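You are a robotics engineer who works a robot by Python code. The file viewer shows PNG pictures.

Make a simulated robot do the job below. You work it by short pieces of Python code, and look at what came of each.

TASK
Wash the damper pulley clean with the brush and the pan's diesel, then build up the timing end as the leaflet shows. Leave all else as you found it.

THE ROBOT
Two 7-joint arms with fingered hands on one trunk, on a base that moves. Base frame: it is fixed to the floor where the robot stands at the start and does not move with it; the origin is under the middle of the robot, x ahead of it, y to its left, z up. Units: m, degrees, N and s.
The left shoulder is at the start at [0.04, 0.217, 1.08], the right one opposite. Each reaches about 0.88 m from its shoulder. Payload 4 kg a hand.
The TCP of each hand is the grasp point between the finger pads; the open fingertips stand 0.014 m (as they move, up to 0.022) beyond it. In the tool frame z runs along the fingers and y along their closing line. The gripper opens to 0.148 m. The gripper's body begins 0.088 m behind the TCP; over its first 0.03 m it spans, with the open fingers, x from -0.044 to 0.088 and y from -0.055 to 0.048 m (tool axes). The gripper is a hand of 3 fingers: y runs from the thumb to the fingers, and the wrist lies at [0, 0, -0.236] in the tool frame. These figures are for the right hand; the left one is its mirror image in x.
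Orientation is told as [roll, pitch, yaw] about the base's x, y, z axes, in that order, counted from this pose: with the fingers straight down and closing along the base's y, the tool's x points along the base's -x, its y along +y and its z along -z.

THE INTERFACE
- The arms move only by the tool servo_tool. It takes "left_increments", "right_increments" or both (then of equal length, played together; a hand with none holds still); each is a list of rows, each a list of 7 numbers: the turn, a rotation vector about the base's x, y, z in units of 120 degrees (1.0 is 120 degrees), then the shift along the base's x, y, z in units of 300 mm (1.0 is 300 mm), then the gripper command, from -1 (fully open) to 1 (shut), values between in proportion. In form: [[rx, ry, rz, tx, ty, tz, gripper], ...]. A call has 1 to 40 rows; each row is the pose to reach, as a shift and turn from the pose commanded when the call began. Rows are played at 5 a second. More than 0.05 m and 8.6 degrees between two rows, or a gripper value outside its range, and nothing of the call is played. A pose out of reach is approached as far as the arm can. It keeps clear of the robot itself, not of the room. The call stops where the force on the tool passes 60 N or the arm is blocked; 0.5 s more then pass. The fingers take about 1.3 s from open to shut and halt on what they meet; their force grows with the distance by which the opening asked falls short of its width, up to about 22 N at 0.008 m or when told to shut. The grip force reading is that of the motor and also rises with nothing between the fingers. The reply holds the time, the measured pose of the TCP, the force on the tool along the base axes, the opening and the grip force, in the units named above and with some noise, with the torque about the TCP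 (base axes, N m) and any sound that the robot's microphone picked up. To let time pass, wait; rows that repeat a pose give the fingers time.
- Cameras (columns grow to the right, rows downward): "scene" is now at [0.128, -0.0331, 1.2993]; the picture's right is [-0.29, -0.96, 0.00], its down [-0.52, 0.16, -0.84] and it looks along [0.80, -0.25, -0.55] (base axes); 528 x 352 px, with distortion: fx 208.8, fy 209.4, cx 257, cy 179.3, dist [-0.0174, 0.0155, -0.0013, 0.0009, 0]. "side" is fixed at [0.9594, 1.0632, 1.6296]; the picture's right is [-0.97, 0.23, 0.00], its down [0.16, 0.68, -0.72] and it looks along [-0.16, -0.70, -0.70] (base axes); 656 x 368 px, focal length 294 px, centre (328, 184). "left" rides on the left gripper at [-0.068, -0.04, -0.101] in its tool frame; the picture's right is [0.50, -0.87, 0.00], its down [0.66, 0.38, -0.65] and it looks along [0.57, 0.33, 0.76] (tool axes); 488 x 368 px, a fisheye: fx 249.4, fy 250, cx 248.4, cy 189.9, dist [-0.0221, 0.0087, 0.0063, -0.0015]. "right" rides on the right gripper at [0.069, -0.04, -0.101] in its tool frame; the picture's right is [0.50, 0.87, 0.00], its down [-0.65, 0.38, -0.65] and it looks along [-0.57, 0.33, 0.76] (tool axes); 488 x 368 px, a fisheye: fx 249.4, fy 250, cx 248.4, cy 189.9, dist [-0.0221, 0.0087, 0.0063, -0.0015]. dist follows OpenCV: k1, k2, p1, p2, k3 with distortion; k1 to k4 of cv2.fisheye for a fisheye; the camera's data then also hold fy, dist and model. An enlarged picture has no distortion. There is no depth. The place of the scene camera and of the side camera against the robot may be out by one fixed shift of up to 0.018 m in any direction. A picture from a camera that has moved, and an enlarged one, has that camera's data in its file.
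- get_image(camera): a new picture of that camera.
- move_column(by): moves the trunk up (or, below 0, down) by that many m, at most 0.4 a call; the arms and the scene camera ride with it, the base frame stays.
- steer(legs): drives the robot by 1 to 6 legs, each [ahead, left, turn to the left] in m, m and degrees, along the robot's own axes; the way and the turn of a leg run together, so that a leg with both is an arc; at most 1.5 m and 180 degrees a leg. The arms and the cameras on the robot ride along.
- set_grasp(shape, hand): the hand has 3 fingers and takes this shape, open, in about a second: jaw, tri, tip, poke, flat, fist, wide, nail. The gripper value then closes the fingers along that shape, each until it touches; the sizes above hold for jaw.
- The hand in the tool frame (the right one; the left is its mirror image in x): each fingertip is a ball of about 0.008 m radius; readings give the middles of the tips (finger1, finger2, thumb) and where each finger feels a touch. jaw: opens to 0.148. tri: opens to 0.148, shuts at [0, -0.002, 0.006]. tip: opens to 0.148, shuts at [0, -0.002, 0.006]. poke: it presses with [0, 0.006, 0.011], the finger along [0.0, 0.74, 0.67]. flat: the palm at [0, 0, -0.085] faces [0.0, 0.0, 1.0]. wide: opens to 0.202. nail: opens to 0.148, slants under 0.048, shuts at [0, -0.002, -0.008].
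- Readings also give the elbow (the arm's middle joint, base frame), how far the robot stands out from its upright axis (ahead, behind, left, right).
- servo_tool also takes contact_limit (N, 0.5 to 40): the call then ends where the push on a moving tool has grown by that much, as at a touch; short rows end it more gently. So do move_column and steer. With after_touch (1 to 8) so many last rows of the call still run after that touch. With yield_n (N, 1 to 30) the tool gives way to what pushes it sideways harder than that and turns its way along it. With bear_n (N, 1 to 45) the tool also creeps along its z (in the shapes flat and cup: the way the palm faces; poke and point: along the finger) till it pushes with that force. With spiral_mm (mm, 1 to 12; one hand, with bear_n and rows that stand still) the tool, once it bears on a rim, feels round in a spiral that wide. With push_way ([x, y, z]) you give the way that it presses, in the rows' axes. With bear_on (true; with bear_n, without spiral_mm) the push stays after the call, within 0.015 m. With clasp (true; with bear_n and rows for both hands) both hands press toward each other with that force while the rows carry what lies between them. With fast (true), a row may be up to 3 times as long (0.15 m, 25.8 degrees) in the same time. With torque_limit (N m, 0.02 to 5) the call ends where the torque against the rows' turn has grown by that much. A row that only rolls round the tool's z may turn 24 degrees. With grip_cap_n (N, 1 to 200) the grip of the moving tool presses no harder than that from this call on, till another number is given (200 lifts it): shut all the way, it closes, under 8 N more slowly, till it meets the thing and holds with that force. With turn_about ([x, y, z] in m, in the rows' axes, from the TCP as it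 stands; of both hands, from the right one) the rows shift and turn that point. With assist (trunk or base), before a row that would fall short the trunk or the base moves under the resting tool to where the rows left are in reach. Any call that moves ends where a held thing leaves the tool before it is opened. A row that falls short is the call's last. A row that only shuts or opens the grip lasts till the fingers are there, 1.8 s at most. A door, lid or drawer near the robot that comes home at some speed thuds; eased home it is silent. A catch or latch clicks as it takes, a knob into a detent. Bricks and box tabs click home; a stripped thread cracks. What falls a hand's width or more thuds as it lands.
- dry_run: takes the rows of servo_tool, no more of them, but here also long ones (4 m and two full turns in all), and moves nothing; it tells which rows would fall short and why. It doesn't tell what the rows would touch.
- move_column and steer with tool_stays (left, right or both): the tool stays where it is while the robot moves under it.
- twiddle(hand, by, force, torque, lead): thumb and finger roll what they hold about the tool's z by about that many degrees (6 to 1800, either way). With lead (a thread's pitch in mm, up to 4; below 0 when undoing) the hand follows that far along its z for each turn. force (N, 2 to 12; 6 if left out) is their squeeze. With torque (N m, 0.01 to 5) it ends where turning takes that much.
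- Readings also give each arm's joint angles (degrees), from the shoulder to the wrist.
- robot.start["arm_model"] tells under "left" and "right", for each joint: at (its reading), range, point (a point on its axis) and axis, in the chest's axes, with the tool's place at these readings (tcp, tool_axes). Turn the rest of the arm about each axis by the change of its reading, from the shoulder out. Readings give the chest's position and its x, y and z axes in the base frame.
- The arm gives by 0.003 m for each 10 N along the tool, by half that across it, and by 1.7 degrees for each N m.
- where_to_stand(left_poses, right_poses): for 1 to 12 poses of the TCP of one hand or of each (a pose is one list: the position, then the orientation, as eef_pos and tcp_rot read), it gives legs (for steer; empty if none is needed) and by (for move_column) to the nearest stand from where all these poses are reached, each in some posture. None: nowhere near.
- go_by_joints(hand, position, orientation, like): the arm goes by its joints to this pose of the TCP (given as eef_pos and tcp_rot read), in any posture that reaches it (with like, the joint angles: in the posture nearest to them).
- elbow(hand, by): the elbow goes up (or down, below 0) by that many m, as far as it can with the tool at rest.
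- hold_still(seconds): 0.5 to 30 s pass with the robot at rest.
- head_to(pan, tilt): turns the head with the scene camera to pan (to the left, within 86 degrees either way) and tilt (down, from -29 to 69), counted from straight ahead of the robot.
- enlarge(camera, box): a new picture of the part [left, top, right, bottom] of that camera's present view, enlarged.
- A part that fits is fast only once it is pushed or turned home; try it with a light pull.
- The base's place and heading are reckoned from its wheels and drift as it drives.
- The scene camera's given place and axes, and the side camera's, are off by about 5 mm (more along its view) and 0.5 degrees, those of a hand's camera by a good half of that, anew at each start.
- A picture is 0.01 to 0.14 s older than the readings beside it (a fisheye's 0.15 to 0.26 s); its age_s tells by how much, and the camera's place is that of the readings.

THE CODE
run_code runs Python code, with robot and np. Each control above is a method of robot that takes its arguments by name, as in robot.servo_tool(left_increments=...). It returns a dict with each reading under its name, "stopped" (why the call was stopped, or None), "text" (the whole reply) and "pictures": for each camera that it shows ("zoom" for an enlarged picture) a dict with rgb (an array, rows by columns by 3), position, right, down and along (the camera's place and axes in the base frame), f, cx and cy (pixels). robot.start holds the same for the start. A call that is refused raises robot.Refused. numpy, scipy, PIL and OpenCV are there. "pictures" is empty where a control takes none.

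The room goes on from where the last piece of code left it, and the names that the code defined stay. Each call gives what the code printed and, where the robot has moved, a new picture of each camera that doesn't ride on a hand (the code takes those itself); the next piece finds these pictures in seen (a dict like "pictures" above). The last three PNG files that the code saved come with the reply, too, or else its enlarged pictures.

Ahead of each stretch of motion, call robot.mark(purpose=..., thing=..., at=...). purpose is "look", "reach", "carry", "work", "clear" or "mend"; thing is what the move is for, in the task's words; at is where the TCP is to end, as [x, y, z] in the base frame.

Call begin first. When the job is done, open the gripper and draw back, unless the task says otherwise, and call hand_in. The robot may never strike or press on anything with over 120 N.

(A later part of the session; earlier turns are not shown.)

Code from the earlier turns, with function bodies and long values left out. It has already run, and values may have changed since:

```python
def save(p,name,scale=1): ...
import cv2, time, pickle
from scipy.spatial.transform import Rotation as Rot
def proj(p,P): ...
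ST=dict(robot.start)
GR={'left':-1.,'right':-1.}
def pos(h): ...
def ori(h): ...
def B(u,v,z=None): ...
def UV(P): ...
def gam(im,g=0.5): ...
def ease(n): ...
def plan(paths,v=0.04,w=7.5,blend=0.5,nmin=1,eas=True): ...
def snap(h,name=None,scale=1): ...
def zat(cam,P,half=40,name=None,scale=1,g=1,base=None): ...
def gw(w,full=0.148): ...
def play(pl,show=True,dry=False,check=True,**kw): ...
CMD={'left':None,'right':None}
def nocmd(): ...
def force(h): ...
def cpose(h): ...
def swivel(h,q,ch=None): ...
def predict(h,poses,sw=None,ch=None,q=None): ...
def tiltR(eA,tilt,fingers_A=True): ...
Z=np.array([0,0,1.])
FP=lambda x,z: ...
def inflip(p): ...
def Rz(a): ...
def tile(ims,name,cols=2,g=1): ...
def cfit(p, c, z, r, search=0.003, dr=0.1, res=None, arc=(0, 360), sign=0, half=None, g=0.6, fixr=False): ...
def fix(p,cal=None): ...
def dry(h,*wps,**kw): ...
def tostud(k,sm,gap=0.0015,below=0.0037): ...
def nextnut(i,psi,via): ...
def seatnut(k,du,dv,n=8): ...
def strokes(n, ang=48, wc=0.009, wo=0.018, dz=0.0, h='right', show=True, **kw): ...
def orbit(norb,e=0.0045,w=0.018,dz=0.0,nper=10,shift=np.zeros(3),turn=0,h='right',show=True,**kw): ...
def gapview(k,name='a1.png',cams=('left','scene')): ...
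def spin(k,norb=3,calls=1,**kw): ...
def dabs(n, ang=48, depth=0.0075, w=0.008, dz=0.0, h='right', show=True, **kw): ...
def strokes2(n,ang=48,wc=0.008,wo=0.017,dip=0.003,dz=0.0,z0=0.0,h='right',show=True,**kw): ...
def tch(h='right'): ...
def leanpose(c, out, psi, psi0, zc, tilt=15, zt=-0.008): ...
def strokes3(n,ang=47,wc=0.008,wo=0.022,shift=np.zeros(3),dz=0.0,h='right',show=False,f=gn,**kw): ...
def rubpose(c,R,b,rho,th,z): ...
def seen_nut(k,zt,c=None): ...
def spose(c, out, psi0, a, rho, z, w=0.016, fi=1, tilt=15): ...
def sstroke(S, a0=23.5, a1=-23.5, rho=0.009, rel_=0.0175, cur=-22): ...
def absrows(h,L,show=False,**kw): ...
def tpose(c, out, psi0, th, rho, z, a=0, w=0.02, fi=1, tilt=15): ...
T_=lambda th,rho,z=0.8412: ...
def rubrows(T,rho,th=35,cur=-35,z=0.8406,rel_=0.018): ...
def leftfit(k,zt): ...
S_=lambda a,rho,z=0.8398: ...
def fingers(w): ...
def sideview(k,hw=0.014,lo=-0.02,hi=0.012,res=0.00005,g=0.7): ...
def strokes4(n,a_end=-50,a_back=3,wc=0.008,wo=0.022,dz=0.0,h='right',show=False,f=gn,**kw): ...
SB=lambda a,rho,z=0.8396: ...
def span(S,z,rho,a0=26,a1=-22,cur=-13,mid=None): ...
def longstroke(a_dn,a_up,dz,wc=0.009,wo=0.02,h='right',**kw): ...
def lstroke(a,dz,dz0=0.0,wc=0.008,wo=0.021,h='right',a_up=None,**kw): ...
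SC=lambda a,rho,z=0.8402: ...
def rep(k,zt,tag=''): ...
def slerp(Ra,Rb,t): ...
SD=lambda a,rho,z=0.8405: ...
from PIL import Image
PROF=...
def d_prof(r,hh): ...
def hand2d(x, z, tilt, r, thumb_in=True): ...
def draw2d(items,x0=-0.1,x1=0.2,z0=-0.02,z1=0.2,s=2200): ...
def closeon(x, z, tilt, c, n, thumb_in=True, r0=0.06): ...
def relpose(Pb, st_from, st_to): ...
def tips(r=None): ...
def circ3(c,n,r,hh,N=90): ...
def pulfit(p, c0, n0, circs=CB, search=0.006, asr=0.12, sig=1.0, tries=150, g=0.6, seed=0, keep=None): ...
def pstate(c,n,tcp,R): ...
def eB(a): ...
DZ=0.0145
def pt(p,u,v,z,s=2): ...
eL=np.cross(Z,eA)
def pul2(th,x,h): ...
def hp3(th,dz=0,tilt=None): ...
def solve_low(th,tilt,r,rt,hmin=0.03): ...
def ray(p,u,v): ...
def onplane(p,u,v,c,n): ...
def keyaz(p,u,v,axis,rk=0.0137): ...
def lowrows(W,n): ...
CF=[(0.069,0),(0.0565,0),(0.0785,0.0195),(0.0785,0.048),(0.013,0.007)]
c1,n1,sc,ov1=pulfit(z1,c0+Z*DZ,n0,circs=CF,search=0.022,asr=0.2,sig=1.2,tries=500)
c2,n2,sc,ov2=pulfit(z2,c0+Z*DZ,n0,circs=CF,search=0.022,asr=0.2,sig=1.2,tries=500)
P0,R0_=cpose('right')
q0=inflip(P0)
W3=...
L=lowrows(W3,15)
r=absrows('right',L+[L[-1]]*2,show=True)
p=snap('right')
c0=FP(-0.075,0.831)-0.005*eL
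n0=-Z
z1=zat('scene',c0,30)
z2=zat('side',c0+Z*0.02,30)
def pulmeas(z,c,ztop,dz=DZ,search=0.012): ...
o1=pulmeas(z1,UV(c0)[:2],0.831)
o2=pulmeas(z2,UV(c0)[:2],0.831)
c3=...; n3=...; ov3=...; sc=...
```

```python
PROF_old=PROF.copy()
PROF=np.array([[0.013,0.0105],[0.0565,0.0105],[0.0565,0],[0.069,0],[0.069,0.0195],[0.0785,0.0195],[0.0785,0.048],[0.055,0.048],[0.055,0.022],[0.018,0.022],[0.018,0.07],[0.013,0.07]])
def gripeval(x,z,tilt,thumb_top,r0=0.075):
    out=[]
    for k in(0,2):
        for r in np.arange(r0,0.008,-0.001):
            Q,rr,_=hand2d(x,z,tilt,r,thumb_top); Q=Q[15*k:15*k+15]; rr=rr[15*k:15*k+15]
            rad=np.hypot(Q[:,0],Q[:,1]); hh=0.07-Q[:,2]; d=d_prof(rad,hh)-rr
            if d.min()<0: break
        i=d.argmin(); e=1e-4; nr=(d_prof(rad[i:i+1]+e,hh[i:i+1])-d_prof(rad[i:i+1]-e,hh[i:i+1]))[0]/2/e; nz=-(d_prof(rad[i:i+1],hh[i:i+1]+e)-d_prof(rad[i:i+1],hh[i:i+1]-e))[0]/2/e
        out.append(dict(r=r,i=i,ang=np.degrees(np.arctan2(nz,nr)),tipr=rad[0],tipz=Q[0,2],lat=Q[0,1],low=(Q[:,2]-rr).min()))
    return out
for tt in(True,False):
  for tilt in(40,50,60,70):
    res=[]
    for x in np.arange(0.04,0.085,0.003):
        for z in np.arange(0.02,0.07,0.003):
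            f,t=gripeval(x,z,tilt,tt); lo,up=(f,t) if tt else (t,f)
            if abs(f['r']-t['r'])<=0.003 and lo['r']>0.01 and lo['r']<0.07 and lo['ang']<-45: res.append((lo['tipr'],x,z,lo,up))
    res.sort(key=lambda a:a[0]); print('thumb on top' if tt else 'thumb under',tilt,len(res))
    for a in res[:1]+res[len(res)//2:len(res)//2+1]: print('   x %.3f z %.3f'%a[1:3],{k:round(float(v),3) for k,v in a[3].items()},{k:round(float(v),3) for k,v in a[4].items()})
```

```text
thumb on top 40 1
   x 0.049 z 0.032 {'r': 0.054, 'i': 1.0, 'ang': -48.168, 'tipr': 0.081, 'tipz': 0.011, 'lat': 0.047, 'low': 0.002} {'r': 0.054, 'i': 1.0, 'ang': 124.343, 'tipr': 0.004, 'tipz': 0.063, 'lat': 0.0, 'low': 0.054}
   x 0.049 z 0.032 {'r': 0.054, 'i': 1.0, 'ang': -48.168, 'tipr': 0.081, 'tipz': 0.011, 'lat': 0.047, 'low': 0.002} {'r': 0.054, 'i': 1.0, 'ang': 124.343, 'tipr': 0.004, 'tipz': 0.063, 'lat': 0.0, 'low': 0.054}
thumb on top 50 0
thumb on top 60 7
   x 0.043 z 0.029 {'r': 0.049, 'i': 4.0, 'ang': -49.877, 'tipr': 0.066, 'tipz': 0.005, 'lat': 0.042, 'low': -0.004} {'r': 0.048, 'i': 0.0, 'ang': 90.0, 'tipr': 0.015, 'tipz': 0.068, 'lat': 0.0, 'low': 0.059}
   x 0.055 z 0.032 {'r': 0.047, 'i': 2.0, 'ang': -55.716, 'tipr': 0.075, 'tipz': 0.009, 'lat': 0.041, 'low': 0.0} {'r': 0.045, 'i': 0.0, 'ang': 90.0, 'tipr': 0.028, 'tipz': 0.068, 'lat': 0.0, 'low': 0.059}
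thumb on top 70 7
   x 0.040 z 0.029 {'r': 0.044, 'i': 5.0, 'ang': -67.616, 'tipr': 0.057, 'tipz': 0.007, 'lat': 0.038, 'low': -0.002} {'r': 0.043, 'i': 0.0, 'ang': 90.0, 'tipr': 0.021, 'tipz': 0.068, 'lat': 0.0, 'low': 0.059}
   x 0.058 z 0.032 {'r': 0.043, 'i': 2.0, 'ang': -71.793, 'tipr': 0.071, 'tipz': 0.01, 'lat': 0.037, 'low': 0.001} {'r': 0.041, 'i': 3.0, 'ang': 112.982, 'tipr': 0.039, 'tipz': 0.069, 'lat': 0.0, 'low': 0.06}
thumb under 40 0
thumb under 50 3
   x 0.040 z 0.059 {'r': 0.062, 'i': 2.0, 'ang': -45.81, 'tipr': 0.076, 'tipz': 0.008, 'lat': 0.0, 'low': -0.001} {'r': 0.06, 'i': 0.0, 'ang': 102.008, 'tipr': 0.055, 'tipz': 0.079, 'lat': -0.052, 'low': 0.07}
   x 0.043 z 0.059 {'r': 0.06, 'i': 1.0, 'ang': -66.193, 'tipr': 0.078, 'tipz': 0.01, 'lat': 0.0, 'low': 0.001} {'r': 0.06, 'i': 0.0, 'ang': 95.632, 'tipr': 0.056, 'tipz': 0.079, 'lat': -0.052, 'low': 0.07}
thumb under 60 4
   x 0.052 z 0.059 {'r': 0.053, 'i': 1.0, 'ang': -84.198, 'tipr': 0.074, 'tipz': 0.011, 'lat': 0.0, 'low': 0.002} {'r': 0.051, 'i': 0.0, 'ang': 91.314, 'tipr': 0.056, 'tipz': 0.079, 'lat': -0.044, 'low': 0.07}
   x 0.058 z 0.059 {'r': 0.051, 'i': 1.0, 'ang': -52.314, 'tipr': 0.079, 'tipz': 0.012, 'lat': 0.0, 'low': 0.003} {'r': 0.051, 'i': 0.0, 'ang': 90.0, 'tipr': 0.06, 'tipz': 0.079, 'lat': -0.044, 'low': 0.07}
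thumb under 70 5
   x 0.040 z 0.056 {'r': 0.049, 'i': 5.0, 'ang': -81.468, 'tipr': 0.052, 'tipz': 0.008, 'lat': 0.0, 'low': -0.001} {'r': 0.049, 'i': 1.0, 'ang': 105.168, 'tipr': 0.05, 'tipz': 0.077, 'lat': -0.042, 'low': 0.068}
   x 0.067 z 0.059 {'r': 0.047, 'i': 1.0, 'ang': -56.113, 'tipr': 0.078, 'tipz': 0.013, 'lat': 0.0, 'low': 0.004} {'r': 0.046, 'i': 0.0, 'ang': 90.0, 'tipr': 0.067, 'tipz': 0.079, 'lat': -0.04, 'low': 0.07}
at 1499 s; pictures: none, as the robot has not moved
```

```python
def show(a): return ' '.join('%s %.3f'%(k,v) if k not in('i','ang') else '%s %d'%(k,v) for k,v in a.items())
for tl in (45,50): 
    f,t=gripeval(0.064,0.038,tl,True); print(tl,'F',show(f),'| T',show(t))
for tt in(True,False):
  for tilt in(35,45,55,65):
    res=[]
    for x in np.arange(0.04,0.095,0.003):
        for z in np.arange(0.015,0.07,0.002):
            f,t=gripeval(x,z,tilt,tt); lo,up=(f,t) if tt else (t,f)
            r0=max(f['r'],t['r'])+0.004; Q,rr,_=hand2d(x,z,tilt,r0,tt); low0=(Q[:,2]-rr).min()
            if lo['r']>0.01 and up['r']>0.01 and r0<0.075 and lo['ang']<-30 and low0>-0.001: res.append((lo['tipr'],x,z,lo,up,low0))
    res.sort(key=lambda a:a[0]); print('thumb on top' if tt else 'thumb under',tilt,len(res))
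    for a in res[:2]: print('   x %.3f z %.3f low0 %.3f'%(a[1],a[2],a[5]),'LO',show(a[3]),'| UP',show(a[4]))
```

```text
45 F r 0.046 i 0 ang -25 tipr 0.086 tipz 0.018 lat 0.040 low 0.009 | T r 0.048 i 0 ang 90 tipr 0.027 tipz 0.068 lat 0.000 low 0.059
50 F r 0.047 i 0 ang -36 tipr 0.086 tipz 0.017 lat 0.041 low 0.008 | T r 0.044 i 0 ang 90 tipr 0.032 tipz 0.068 lat 0.000 low 0.059
thumb on top 35 7
   x 0.061 z 0.033 low0 0.001 LO r 0.044 i 0 ang -40 tipr 0.085 tipz 0.016 lat 0.038 low 0.007 | UP r 0.063 i 0 ang 139 tipr 0.007 tipz 0.065 lat 0.000 low 0.056
   x 0.049 z 0.037 low0 0.006 LO r 0.057 i 0 ang -38 tipr 0.085 tipz 0.017 lat 0.049 low 0.008 | UP r 0.051 i 1 ang 128 tipr 0.004 tipz 0.062 lat 0.000 low 0.053
thumb on top 45 33
   x 0.049 z 0.033 low0 -0.000 LO r 0.055 i 1 ang -54 tipr 0.081 tipz 0.010 lat 0.048 low 0.001 | UP r 0.053 i 0 ang 123 tipr 0.008 tipz 0.067 lat 0.000 low 0.058
   x 0.052 z 0.033 low0 -0.000 LO r 0.052 i 1 ang -50 tipr 0.081 tipz 0.011 lat 0.045 low 0.002 | UP r 0.054 i 0 ang 108 tipr 0.010 tipz 0.068 lat 0.000 low 0.059
thumb on top 55 54
   x 0.055 z 0.033 low0 -0.001 LO r 0.049 i 1 ang -68 tipr 0.078 tipz 0.010 lat 0.042 low 0.001 | UP r 0.046 i 0 ang 90 tipr 0.025 tipz 0.068 lat 0.000 low 0.059
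   x 0.046 z 0.037 low0 -0.001 LO r 0.059 i 2 ang -38 tipr 0.078 tipz 0.010 lat 0.051 low 0.001 | UP r 0.041 i 0 ang 90 tipr 0.018 tipz 0.068 lat 0.000 low 0.059
thumb on top 65 63
   x 0.058 z 0.033 low0 -0.000 LO r 0.045 i 1 ang -86 tipr 0.074 tipz 0.010 lat 0.039 low 0.001 | UP r 0.041 i 0 ang 90 tipr 0.036 tipz 0.068 lat 0.000 low 0.059
   x 0.055 z 0.035 low0 -0.001 LO r 0.050 i 1 ang -83 tipr 0.075 tipz 0.010 lat 0.043 low 0.001 | UP r 0.039 i 0 ang 90 tipr 0.034 tipz 0.068 lat 0.000 low 0.059
thumb under 35 0
thumb under 45 8
   x 0.040 z 0.061 low0 0.000 LO r 0.064 i 1 ang -38 tipr 0.082 tipz 0.012 lat 0.000 low 0.003 | UP r 0.060 i 0 ang 105 tipr 0.054 tipz 0.079 lat -0.052 low 0.070
   x 0.043 z 0.063 low0 0.003 LO r 0.063 i 0 ang -52 tipr 0.084 tipz 0.015 lat 0.000 low 0.006 | UP r 0.025 i 0 ang 90 tipr 0.038 tipz 0.068 lat -0.022 low 0.059
thumb under 55 16
   x 0.049 z 0.065 low0 -0.000 LO r 0.061 i 1 ang -47 tipr 0.080 tipz 0.012 lat 0.000 low 0.003 | UP r 0.020 i 2 ang 124 tipr 0.043 tipz 0.070 lat -0.017 low 0.061
   x 0.052 z 0.061 low0 -0.000 LO r 0.056 i 1 ang -47 tipr 0.080 tipz 0.012 lat 0.000 low 0.003 | UP r 0.050 i 0 ang 101 tipr 0.055 tipz 0.079 lat -0.043 low 0.070
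thumb under 65 21
   x 0.061 z 0.061 low0 0.000 LO r 0.051 i 1 ang -57 tipr 0.078 tipz 0.013 lat 0.000 low 0.004 | UP r 0.044 i 0 ang 90 tipr 0.061 tipz 0.079 lat -0.038 low 0.070
   x 0.058 z 0.069 low0 -0.000 LO r 0.060 i 1 ang -52 tipr 0.079 tipz 0.013 lat 0.000 low 0.004 | UP r 0.025 i 0 ang 114 tipr 0.053 tipz 0.078 lat -0.022 low 0.069
at 1499 s; pictures: none, as the robot has not moved
```

```python
AZ={'left':101.,'right':281.}; TL=62.; RG=0.053
PCN=np.array([0.5935,0.5425])
def cpos(h,c,x,z,tl=None,az=0):
    e=eB(AZ[h]+az); return B(c[0],c[1],z)+x*e,tiltR(e,TL if tl is None else tl,False)
GWC={'left':gw(2*RG-0.016,0.148),'right':gw(2*RG-0.0163,0.202)}
ims=[]
for x,z,lift in((0.074,0.0597,0),(0.055,0.0597,0),(0.043,0.0597,0.004)):
    Q,rr,_=hand2d(x,z,TL,RG,False); rad=np.hypot(Q[:,0],Q[:,1]); d=d_prof(rad,0.07+lift-Q[:,2])-rr+0.001
    print(x,'thumb tip',Q[30].round(4),'finger tip',Q[0].round(4),'gap thumb %.4f fingers %.4f'%(d[30:].min(),d[:30].min()))
    ims.append(draw2d([('pul',(0,0.07+lift),(0,-1)),('hand',Q,rr)],x0=-0.03,x1=0.2,z0=-0.01,z1=0.17,s=1800))
tile(ims,'a.png',cols=3)
print(UV(pos('left')),ST['left_joint angles'],ST['left_shape'],GR)
pathL=[(B(0.48,0.92,1.03),tiltR(eB(70),22,False)),(B(0.555,0.72,0.94),tiltR(eB(98),52,False)),cpos('left',PCN,0.088,0.86),cpos('left',PCN,0.076,0.8225)]
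predict('left',pathL+[cpos('left',PCN,0.043,0.8207),cpos('left',PCN,0.043,0.98)])
predict('right',[cpos('right',PCN,0.076,0.8225),cpos('right',PCN,0.043,0.8207),cpos('right',PCN,0.043,0.98)])
dry('left',*[x+(GWC['left'],) for x in pathL])
```

```text
0.074 thumb tip [0.0945 0.     0.0106] finger tip [ 0.0571 -0.0459  0.0808] gap thumb 0.0116 fingers 0.0036
0.055 thumb tip [0.0755 0.     0.0106] finger tip [ 0.0381 -0.0459  0.0808] gap thumb 0.0007 fingers 0.0028
0.043 thumb tip [0.0635 0.     0.0106] finger tip [ 0.0261 -0.0459  0.0808] gap thumb 0.0007 fingers -0.0003
[0.3899 1.0965 1.0302] [76.2, 114.5, -94.3, 127.3, -121.1, 87.1, 14.0] jaw {'left': 0.18918918918918914, 'right': -0.25742574257425743}
[0.48 0.92 1.03] q [ 129.   87. -147.  127. -100.   81.   80.] err 0.000 sw 13 el [0.29 1.15 1.33] (np.float64(0.297), 'hand-bench')
[0.555 0.72  0.94 ] q [ 53.  65. -93. 118. -83.  27. 115.] err 0.000 sw 15 el [0.38 1.11 1.21] (np.float64(0.176), 'cam-bench')
[0.5767 0.6289 0.86  ] q [  48.   47. -102.  101.  -17.   11.   55.] err 0.000 sw 15 el [0.44 1.03 1.14] (np.float64(0.076), 'cam-bench')
[0.579  0.6171 0.8225] q [  46.   42. -104.   93.   -2.   13.   37.] err 0.000 sw 15 el [0.45 1.01 1.12] (np.float64(0.039), 'cam-bench')
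[0.5853 0.5847 0.8207] q [  49.   37. -109.   92.   23.   11.   16.] err 0.000 sw 15 el [0.47 0.99 1.11] (np.float64(0.037), 'cam-bench')
[0.5853 0.5847 0.98  ] q [  69.   47. -112.  120.   22.   -7.   40.] err 0.000 sw 15 el [0.49 1.03 1.21] (np.float64(0.196), 'cam-bench')
[0.608  0.4679 0.8225] q [ 26.  31. -46.  68. -96.  84.  54.] err 0.000 sw -28 el [0.4  0.18 1.04] (np.float64(0.021), 'wrist-pattern')
[0.6017 0.5003 0.8207] q [ 26.  30. -50.  71. -94.  78.  59.] err 0.000 sw -28 el [0.41 0.19 1.04] (np.float64(0.038), 'cam-bench')
[0.6017 0.5003 0.98  ] q [ 31.  41. -45. 100. -96.  79.  87.] err 0.000 sw -28 el [0.41 0.13 1.09] (np.float64(0.046), 'wrist-pattern')
18 every row is in reach
at 1499 s; pictures: scene, side, a.png
```

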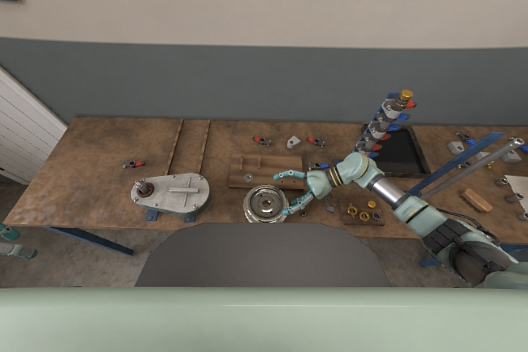

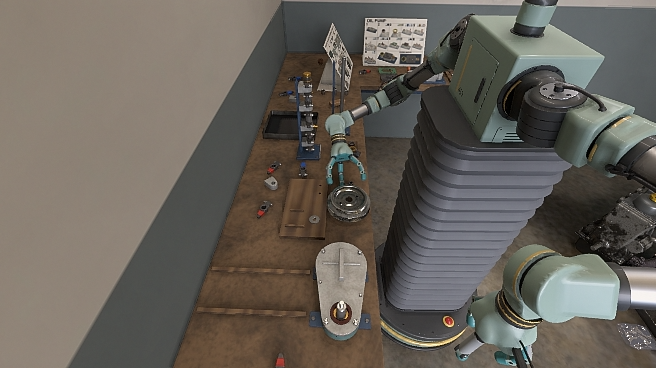

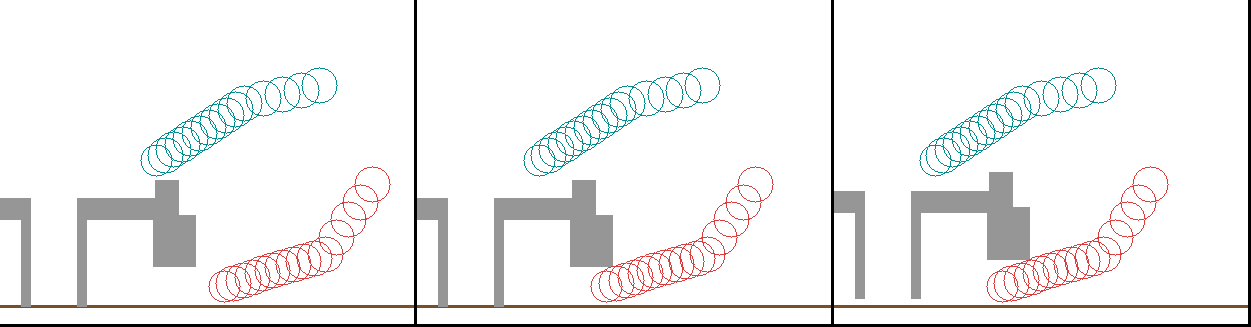

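```python
robot.mark(purpose='reach',thing='damper pulley',at=[float(x) for x in cpos('left',PCN,0.043,0.8207)[0]])
nocmd()
pl=plan({'left':[x+(GWC['left'],) for x in pathL[:3]]+[cpos('left',PCN,0.078,0.828)+(GWC['left'],)],'right':[cpos('right',PCN,0.078,0.828)+(GWC['right'],)]},v=0.03,w=6.5)
for h in pl: pl[h]+=[pl[h][-1]]*3
r=play(pl,grip_cap_n=200)
print(ST['left_joint angles'],ST['right_joint angles'],swivel('left',np.array(ST['left_joint angles'])))
print(ST['left_fingertips'],ST['right_fingertips'])
CF2=[(0.069,0),(0.0565,0),(0.0785,0.0195),(0.0785,0.048)]
def pul2cam(c0,search=0.008,asr=0.03,show=True,n0=-Z):
    out={}; ovs=[]
    for h in('left','right'):
        p=snap(h); c,n,sc,ov=pulfit(fix(p),c0,n0,circs=CF2,search=search,asr=asr,sig=1.0,tries=400); out[h]=(c,n,p); ovs.append(ov)
        print(h,'score %.2f'%sc,'front centre',UV(c),'n',UV(n),'tcp',UV(pos(h)))
    tile(ovs,'a.png'); return out
PP=pul2cam(B(*PCN,0.83))
z1=zat('scene',B(*PCN,0.83),(75,50)); z2=zat('side',B(*PCN,0.86),(70,45)); tile([z1['rgb'],z2['rgb']],'b.png',g=0.75)
```

```text
t=1505.6 stop=None
 left uvz=[0.5795 0.621  0.8274] rot=[62.0, -0.2, 175.6] F=[0.21, 0.0, 0.08] T=[-0.02, -0.02, 0.03] w=0.0895 gf=0.0 el=[0.39 1.02 1.08]
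 right uvz=[0.6084 0.4683 0.8281] rot=[61.8, 0.3, -4.6] F=[-0.02, 0.03, 0.34] T=[-0.03, -0.02, -0.01] w=0.0905 gf=0.1 el=[0.4  0.17 1.05]
[30.7, 44.2, -79.9, 95.1, -62.8, 21.2, 85.3] [25.1, 32.5, -46.0, 71.4, -95.7, 82.6, 57.1] -1.1608122953454103
[[-0.0455, 0.026, 0.0064], [0.0448, 0.0269, 0.006], [0.0004, -0.0531, 0.0058]] [[0.0459, 0.027, 0.0054], [-0.0458, 0.0264, 0.0058], [0.0, -0.0541, 0.0066]]
left score 2.80 front centre [0.5929 0.538  0.8275] n [-0.0027 -0.0228 -0.9997] tcp [0.5795 0.621  0.8274]
right score 3.19 front centre [0.5905 0.5524 0.8278] n [-0.0033  0.0249 -0.9997] tcp [0.6084 0.4683 0.8281]
at 1506 s; pictures: scene, side, a.png, b.png
```

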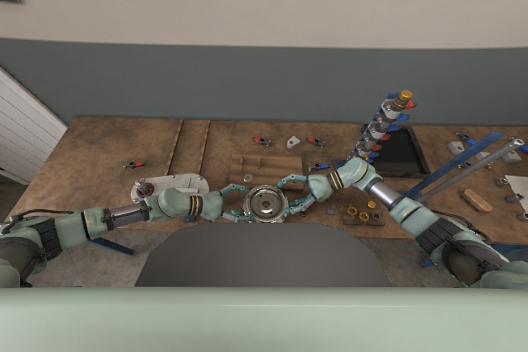

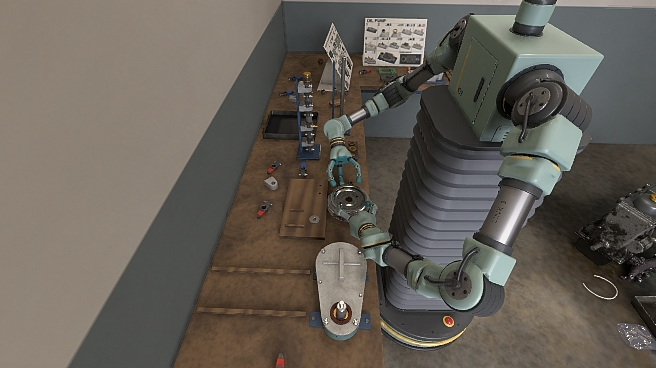

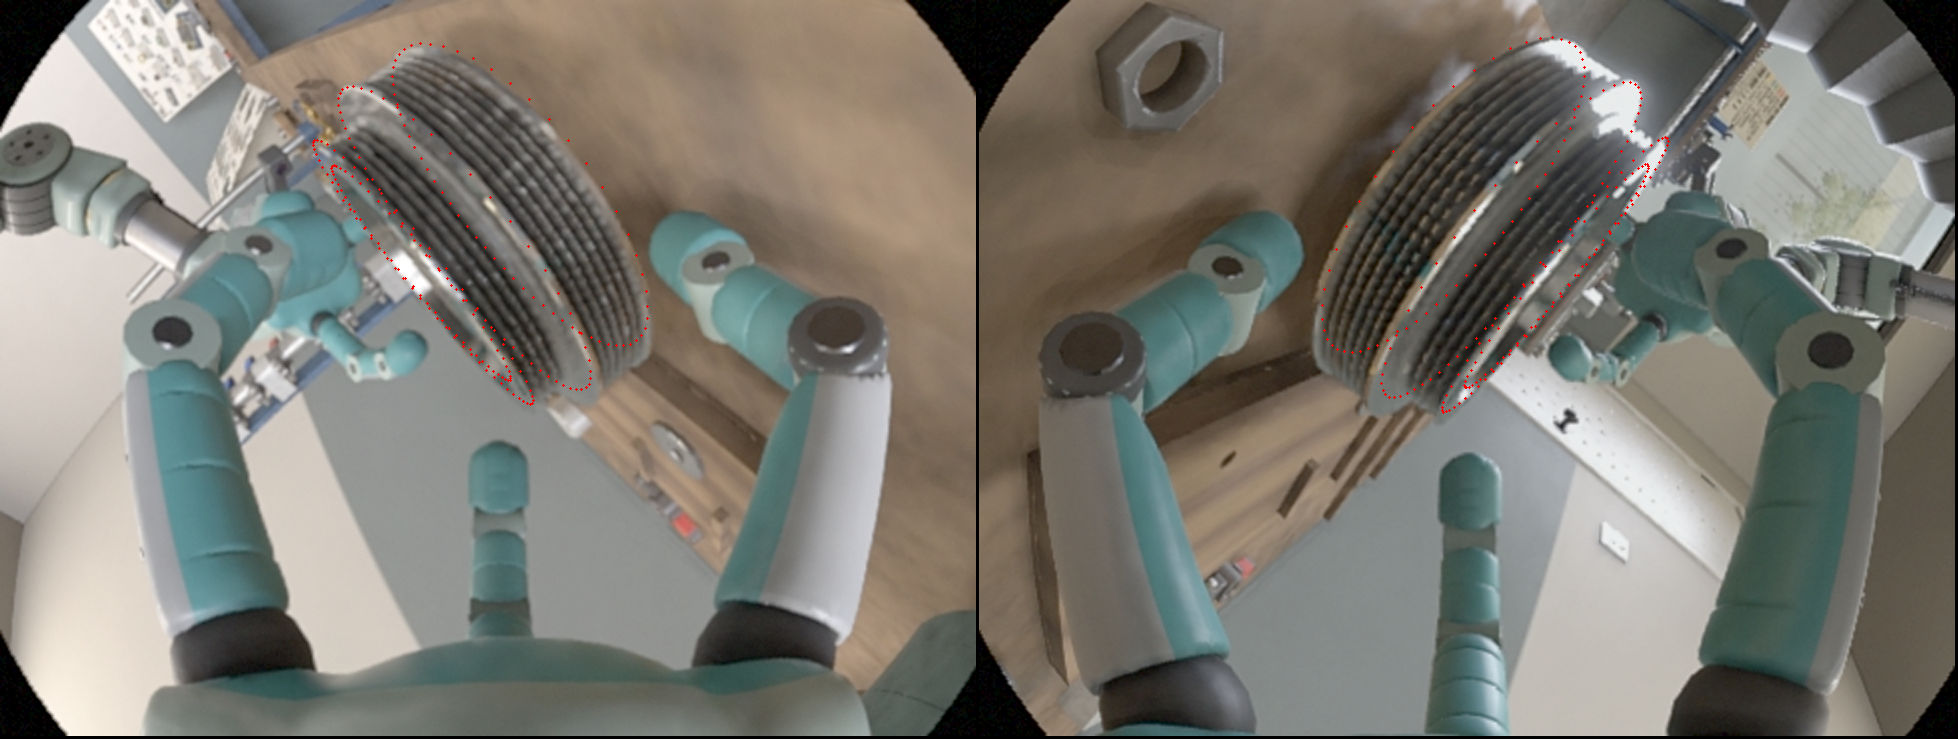

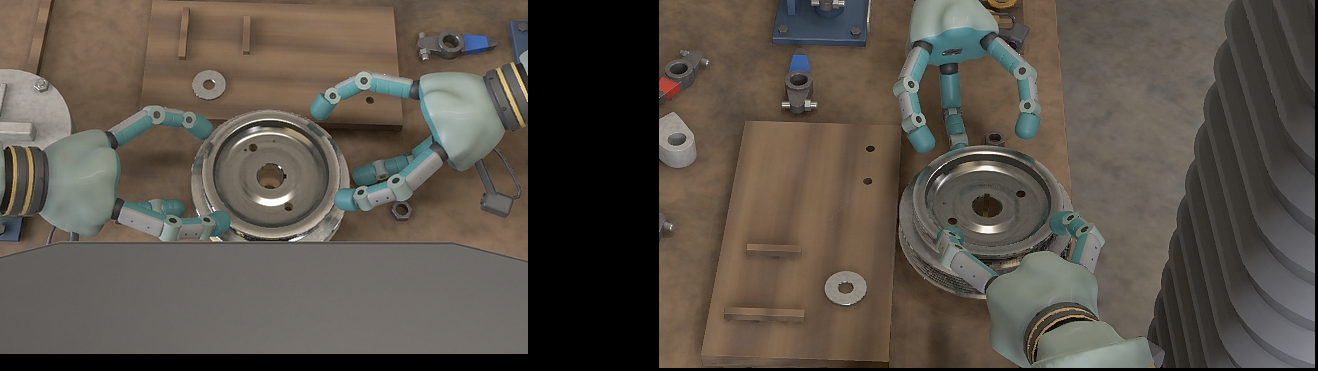

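```python
def alltips(): return {h:[pos(h)+ori(h)@np.array(t) for t in ST[h+'_fingertips']] for h in('left','right')}
def marktips(z,shift,S=2,g=0.75,rad=0.009,extra=None):
    im=cv2.resize(gam(z['rgb'],g),None,fx=S,fy=S,interpolation=cv2.INTER_CUBIC)
    for h,T in alltips().items():
        for t in T:
            t=t+shift; u,v=proj(z,t); d=np.linalg.norm(t-z['position']); cv2.circle(im,(int((u+.5)*S),int((v+.5)*S)),int(rad/d*z['f']*S),(255,0,0),1)
    if extra is not None:
        for u,v in proj(z,extra+shift): cv2.circle(im,(int((u+.5)*S),int((v+.5)*S)),1,(255,255,0),-1)
    return im
def pulpts(c,n=-Z,circs=CF2+[(0.0137,0.0105)]): return np.vstack([circ3(c,n,r_,h_,72 if r_>0.03 else 24)[0] for r_,h_ in circs])
z1=zat('scene',B(*PCN,0.85),(42,28)); z2=zat('side',B(*PCN,0.85),(48,27))
save(marktips(z1,Z*DZ,extra=pulpts(B(0.5925,0.5376,0.831))),'a.png'); save(marktips(z2,Z*DZ,extra=pulpts(B(0.5934,0.5461,0.831))),'b.png')
```

```text
at 1506 s; pictures: a.png, b.png
```

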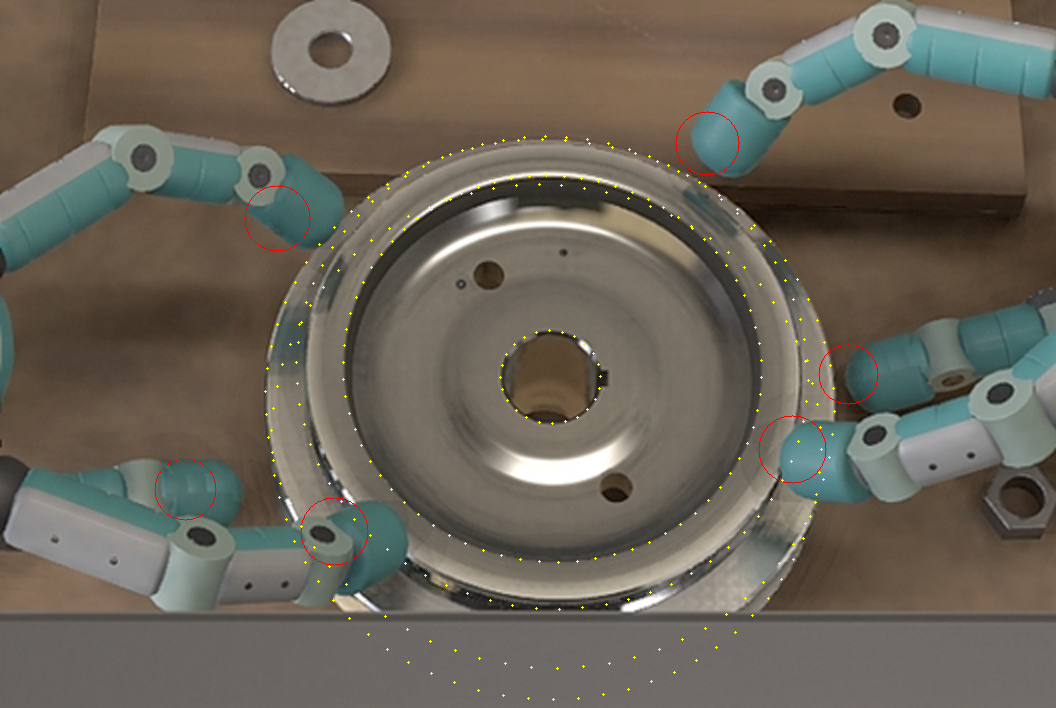

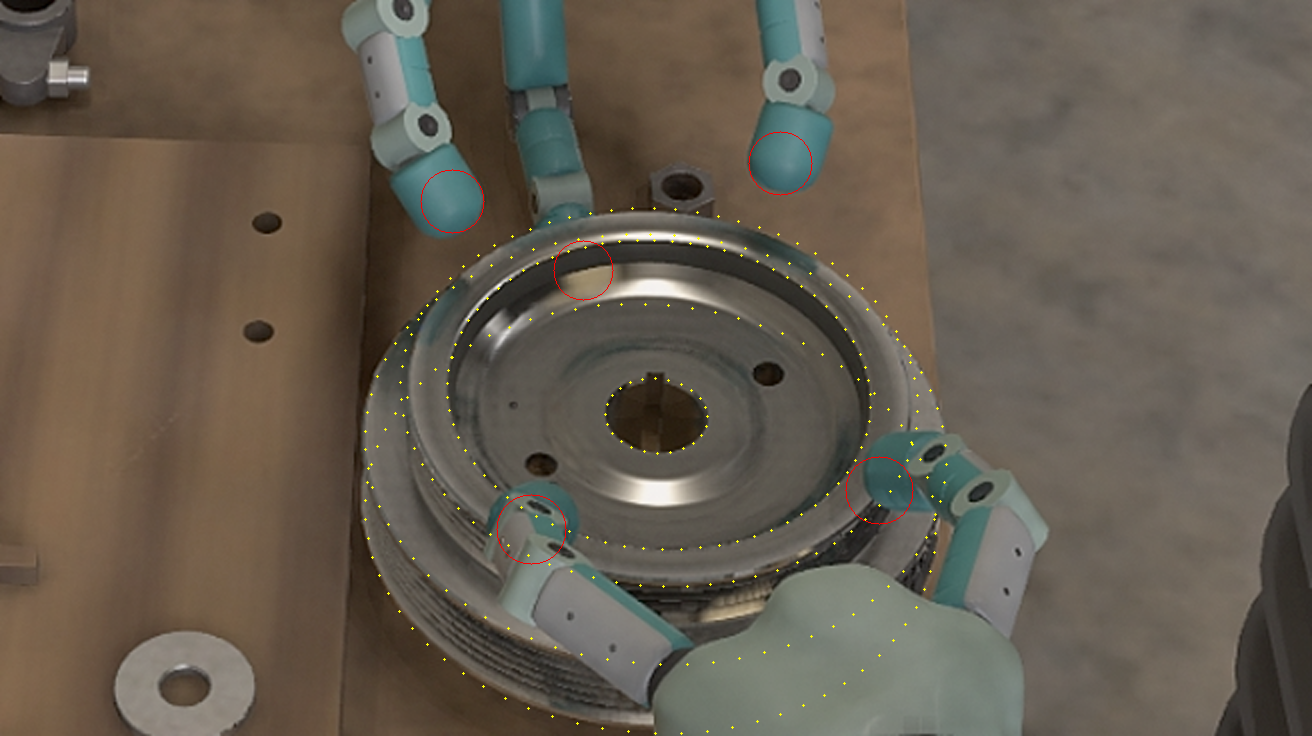

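```python
PCN=np.array([0.5932,0.5455])
def both(W,n,c=None,hold=2,**kw):
    # W rows: (x,z) or (x,z,du,dv,az); starts from the present commanded poses
    c=PCN if c is None else c
    wp={h:[cpos(h,c+(np.array(w[2:4]) if len(w)>2 else 0),w[0],w[1],az=w[4] if len(w)>4 else 0)+(GWC[h],) for w in W] for h in('left','right')}
    pl=plan(wp,v=1.0,w=90,nmin=n)
    for h in pl: pl[h]+=[pl[h][-1]]*hold
    return play(pl,**kw)
def st2():
    for h in('left','right'):
        e=eB(AZ[h]); T=[pos(h)+ori(h)@np.array(t) for t in ST[h+'_fingertips']]; F=force(h)
        print(h,'F out %.1f lat %.1f z %.1f'%(F@e,F@np.cross(Z,e),F[2]),'tips z',[round(t[2],4) for t in T],'thumb',UV(T[2]),'touch',ST.get(h+'_touch'))
r=both([(0.074,0.8212),(0.066,0.8207),(0.058,0.8207)],8,contact_limit=5); st2()
tile([gam(snap('left')['rgb'],0.7),gam(snap('right')['rgb'],0.7)],'a.png'); Image.open('a.png').resize((1964,742),Image.LANCZOS).save('a.png')
```

```text
t=1508.0 stop=None
 left uvz=[0.5815 0.608  0.8238] rot=[62.0, -0.2, 175.6] F=[0.16, 0.09, 0.35] T=[0.0, 0.0, 0.0] w=0.0895 gf=0.0 el=[0.4  1.01 1.08]
 right uvz=[0.6068 0.4771 0.8228] rot=[62.0, 0.4, -4.6] F=[0.29, -0.06, 0.06] T=[0.0, 0.02, 0.0] w=0.0905 gf=0.0 el=[0.4  0.18 1.04]
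left F out 0.1 lat -0.2 z 0.3 tips z [np.float64(0.8439), np.float64(0.8446), np.float64(0.7742)] thumb [0.5779 0.6275 0.7742] touch None
right F out 0.0 lat 0.3 z 0.1 tips z [np.float64(0.8444), np.float64(0.8431), np.float64(0.7719)] thumb [0.6101 0.4578 0.7719] touch None
at 1508 s; pictures: scene, side, a.png
```

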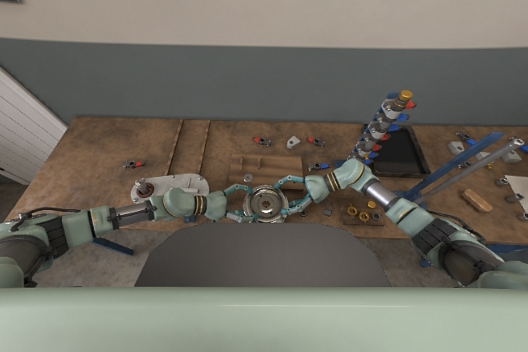

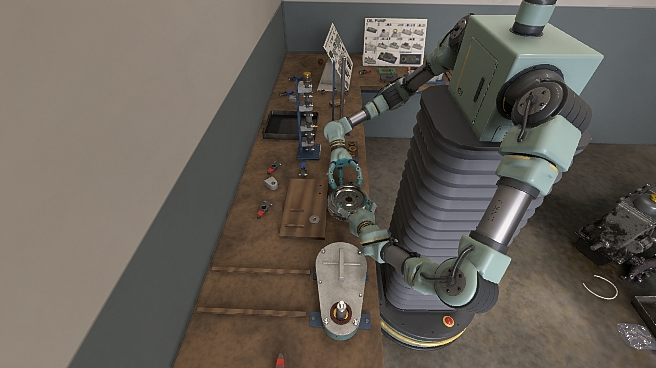

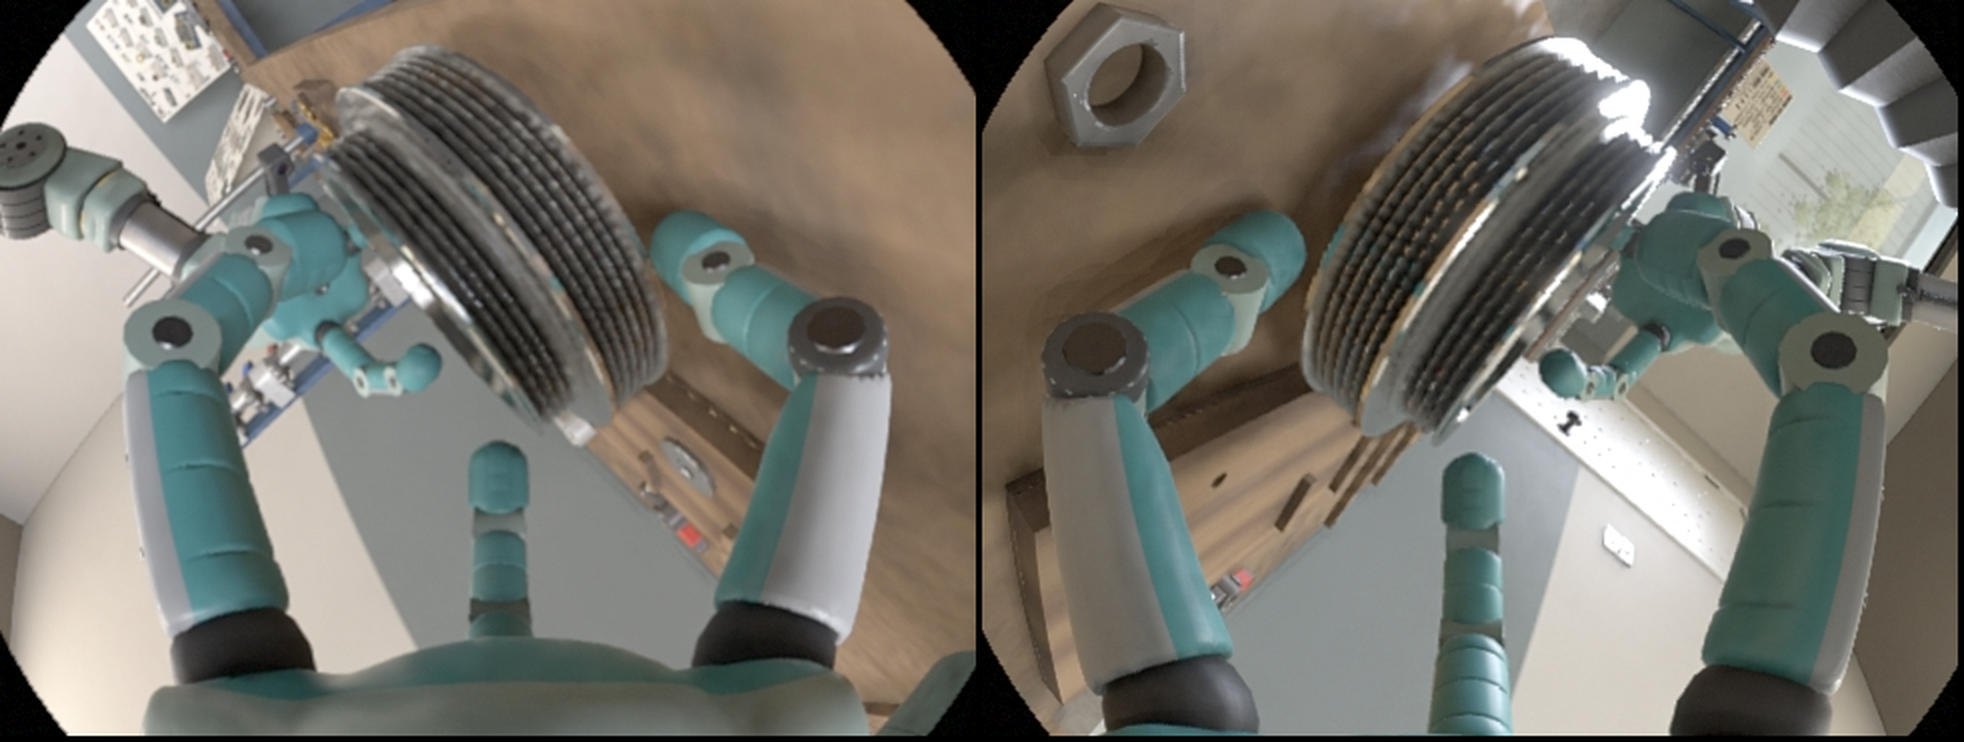

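```python
print(r['text'])
print([UV(CMD[h][0]) if CMD[h] is not None else None for h in('left','right')])
```

```text
t: 1508.0
left_eef_pos: [0.7228, 0.4305, 0.8238]
left_tcp_rot: [62.0, -0.2, 175.6]
left_ft_force: [-0.4, -1.0, -0.4]
left_mean force: [0.16, 0.09, 0.35]
left_ft_torque: [0.0, 0.0, 0.0]
left_gripper_width: 0.0895
left_gripper_force: 0.0
left_shape: jaw
left_fingertips: [[-0.0455, 0.026, 0.0064], [0.0448, 0.0269, 0.006], [0.0004, -0.0531, 0.0058]]
left_joint angles: [31.5, 42.6, -81.1, 94.2, -63.3, 20.0, 86.7]
left_elbow: [0.6549, 0.866, 1.0774]
right_eef_pos: [0.7122, 0.2976, 0.8228]
right_tcp_rot: [62.0, 0.4, -4.6]
right_ft_force: [0.8, -0.4, -0.1]
right_mean force: [0.29, -0.06, 0.06]
right_ft_torque: [0.0, 0.02, 0.0]
right_gripper_width: 0.0905
right_gripper_force: 0.0
right_shape: wide
right_fingertips: [[0.0459, 0.027, 0.0054], [-0.0458, 0.0264, 0.0058], [0.0, -0.0541, 0.0066]]
right_joint angles: [25.0, 31.5, -46.3, 71.2, -96.1, 81.8, 57.7]
right_elbow: [0.4342, 0.0673, 1.0396]
left joints allow a turn about the tool's z of: [260.0, -200.0]
right joints allow a turn about the tool's z of: [110.0, -230.0]
trunk travel left (down, up): [-0.493, 0.012]
robot x, y, heading: [0.3479, 0.4949, -15.3]
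stands out: [0.499, 0.276, 0.514, 0.469]
chest position: [0.3546, 0.4904, 1.3244]
chest axes: [[0.9644, -0.2645, -0.0034], [0.2645, 0.9644, -0.0001], [0.0033, -0.0009, 1.0]]
head pan, tilt: [0.0, 60.0]
stops so far: 3, the hardest at 73 N
[array([0.5809, 0.6112, 0.8239]), array([0.6062, 0.4791, 0.8242])]
at 1508 s; pictures: none, as the robot has not moved
```

```python
def both(W,n,c=None,hold=2,eas=True,**kw):
    c=PCN if c is None else c; pl={}
    for h in('left','right'):
        P=[cpose(h)]+[cpos(h,c+(np.array(w[2:4]) if len(w)>2 else 0),w[0],w[1],az=w[4] if len(w)>4 else 0) for w in W]
        t=(ease(n)[0] if eas else np.arange(1,n+1)/n)*len(W); L=[]
        for x in t:
            i=min(int(x),len(W)-1); f=x-i
            L.append((P[i][0]*(1-f)+P[i+1][0]*f,Rot.from_rotvec(f*Rot.from_matrix(P[i+1][1]@P[i][1].T).as_rotvec()).as_matrix()@P[i][1],GWC[h]))
        pl[h]=L+[L[-1]]*hold
    return play(pl,**kw)
def look2(name='a.png',g=0.7):
    tile([cv2.resize(gam(snap(h)['rgb'],g),None,fx=2,fy=2,interpolation=cv2.INTER_CUBIC) for h in('left','right')],name)
r=both([(0.063,0.8207),(0.054,0.8207)],5,contact_limit=6); st2(); look2()
```

```text
t=1509.8 stop=None
 left uvz=[0.5818 0.5995 0.8212] rot=[62.0, -0.2, 175.6] F=[-0.17, 0.33, -0.09] T=[0.0, 0.0, 0.0] w=0.0896 gf=0.1 el=[0.41 1.   1.07]
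 right uvz=[0.6028 0.4944 0.8201] rot=[61.8, 0.3, -4.6] F=[0.08, 0.08, -0.17] T=[0.02, 0.02, 0.01] w=0.0908 gf=0.1 el=[0.4  0.19 1.04]
left F out 0.3 lat 0.2 z -0.1 tips z [np.float64(0.8413), np.float64(0.842), np.float64(0.7716)] thumb [0.5782 0.619  0.7716] touch None
right F out -0.1 lat 0.1 z -0.2 tips z [np.float64(0.8416), np.float64(0.8404), np.float64(0.7693)] thumb [0.6063 0.4749 0.7693] touch None
at 1510 s; pictures: scene, side, a.png
```

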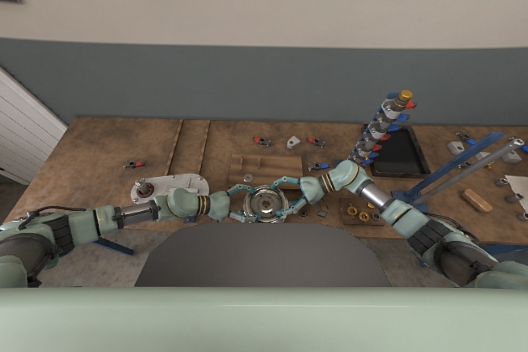

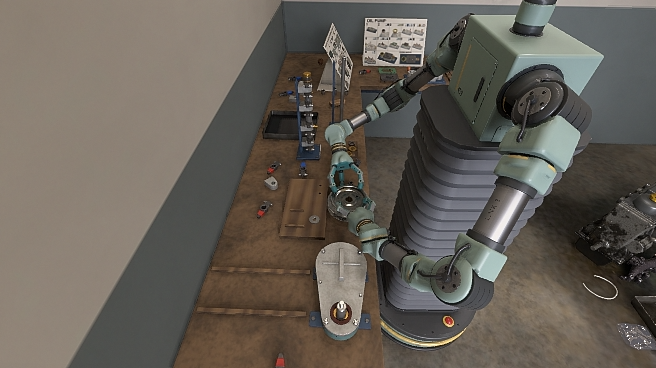

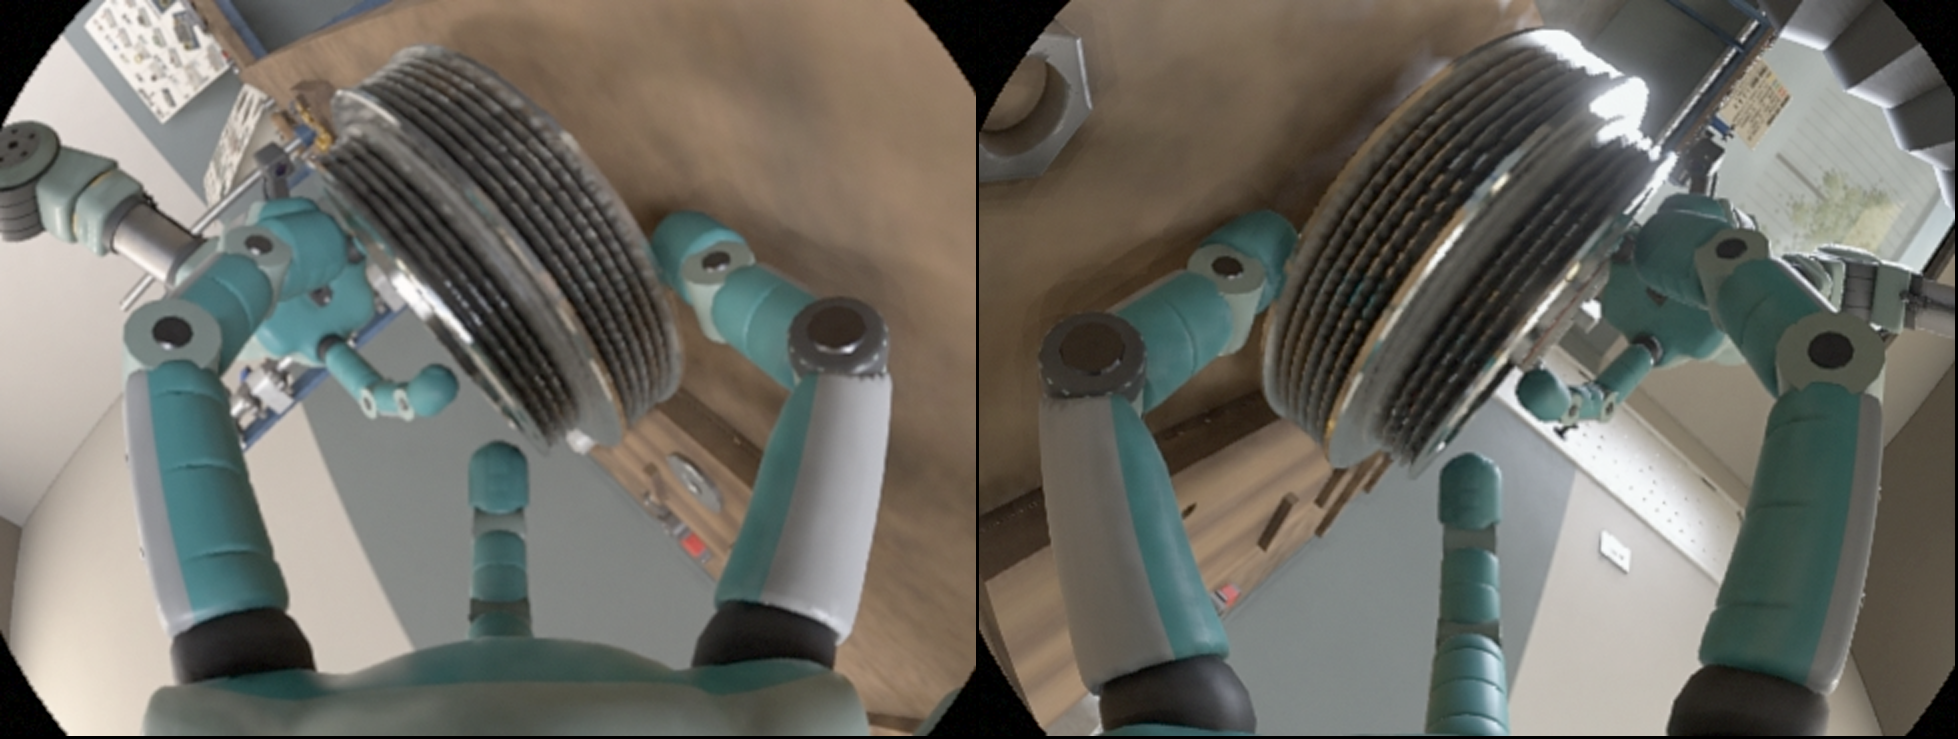

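```python
r=both([(0.041,0.8207)],5,contact_limit=9); st2(); look2()
```

```text
t=1511.8 stop=None
 left uvz=[0.5861 0.5861 0.8188] rot=[61.6, -0.1, 175.4] F=[0.11, 3.53, -2.16] T=[0.05, 0.03, 0.01] w=0.0908 gf=0.1 el=[0.41 0.99 1.07]
   touch=[None, None, [-0.0006, -0.0508, -0.0133]]
 right uvz=[0.6018 0.5015 0.8215] rot=[61.6, 0.3, -4.7] F=[-0.45, -5.33, -3.05] T=[-0.07, 0.02, 0.01] w=0.0926 gf=0.0 el=[0.4  0.19 1.03]
   touch=[None, None, [0.0002, -0.0519, -0.0135]]
left F out 3.5 lat 0.2 z -2.2 tips z [np.float64(0.8387), np.float64(0.8395), np.float64(0.7682)] thumb [0.5825 0.6059 0.7682] touch [None, None, [-0.0006, -0.0508, -0.0133]]
right F out 5.3 lat -0.0 z -3.0 tips z [np.float64(0.8429), np.float64(0.8417), np.float64(0.7695)] thumb [0.6048 0.4807 0.7695] touch [None, None, [0.0002, -0.0519, -0.0135]]
at 1512 s; pictures: scene, side, a.png
```

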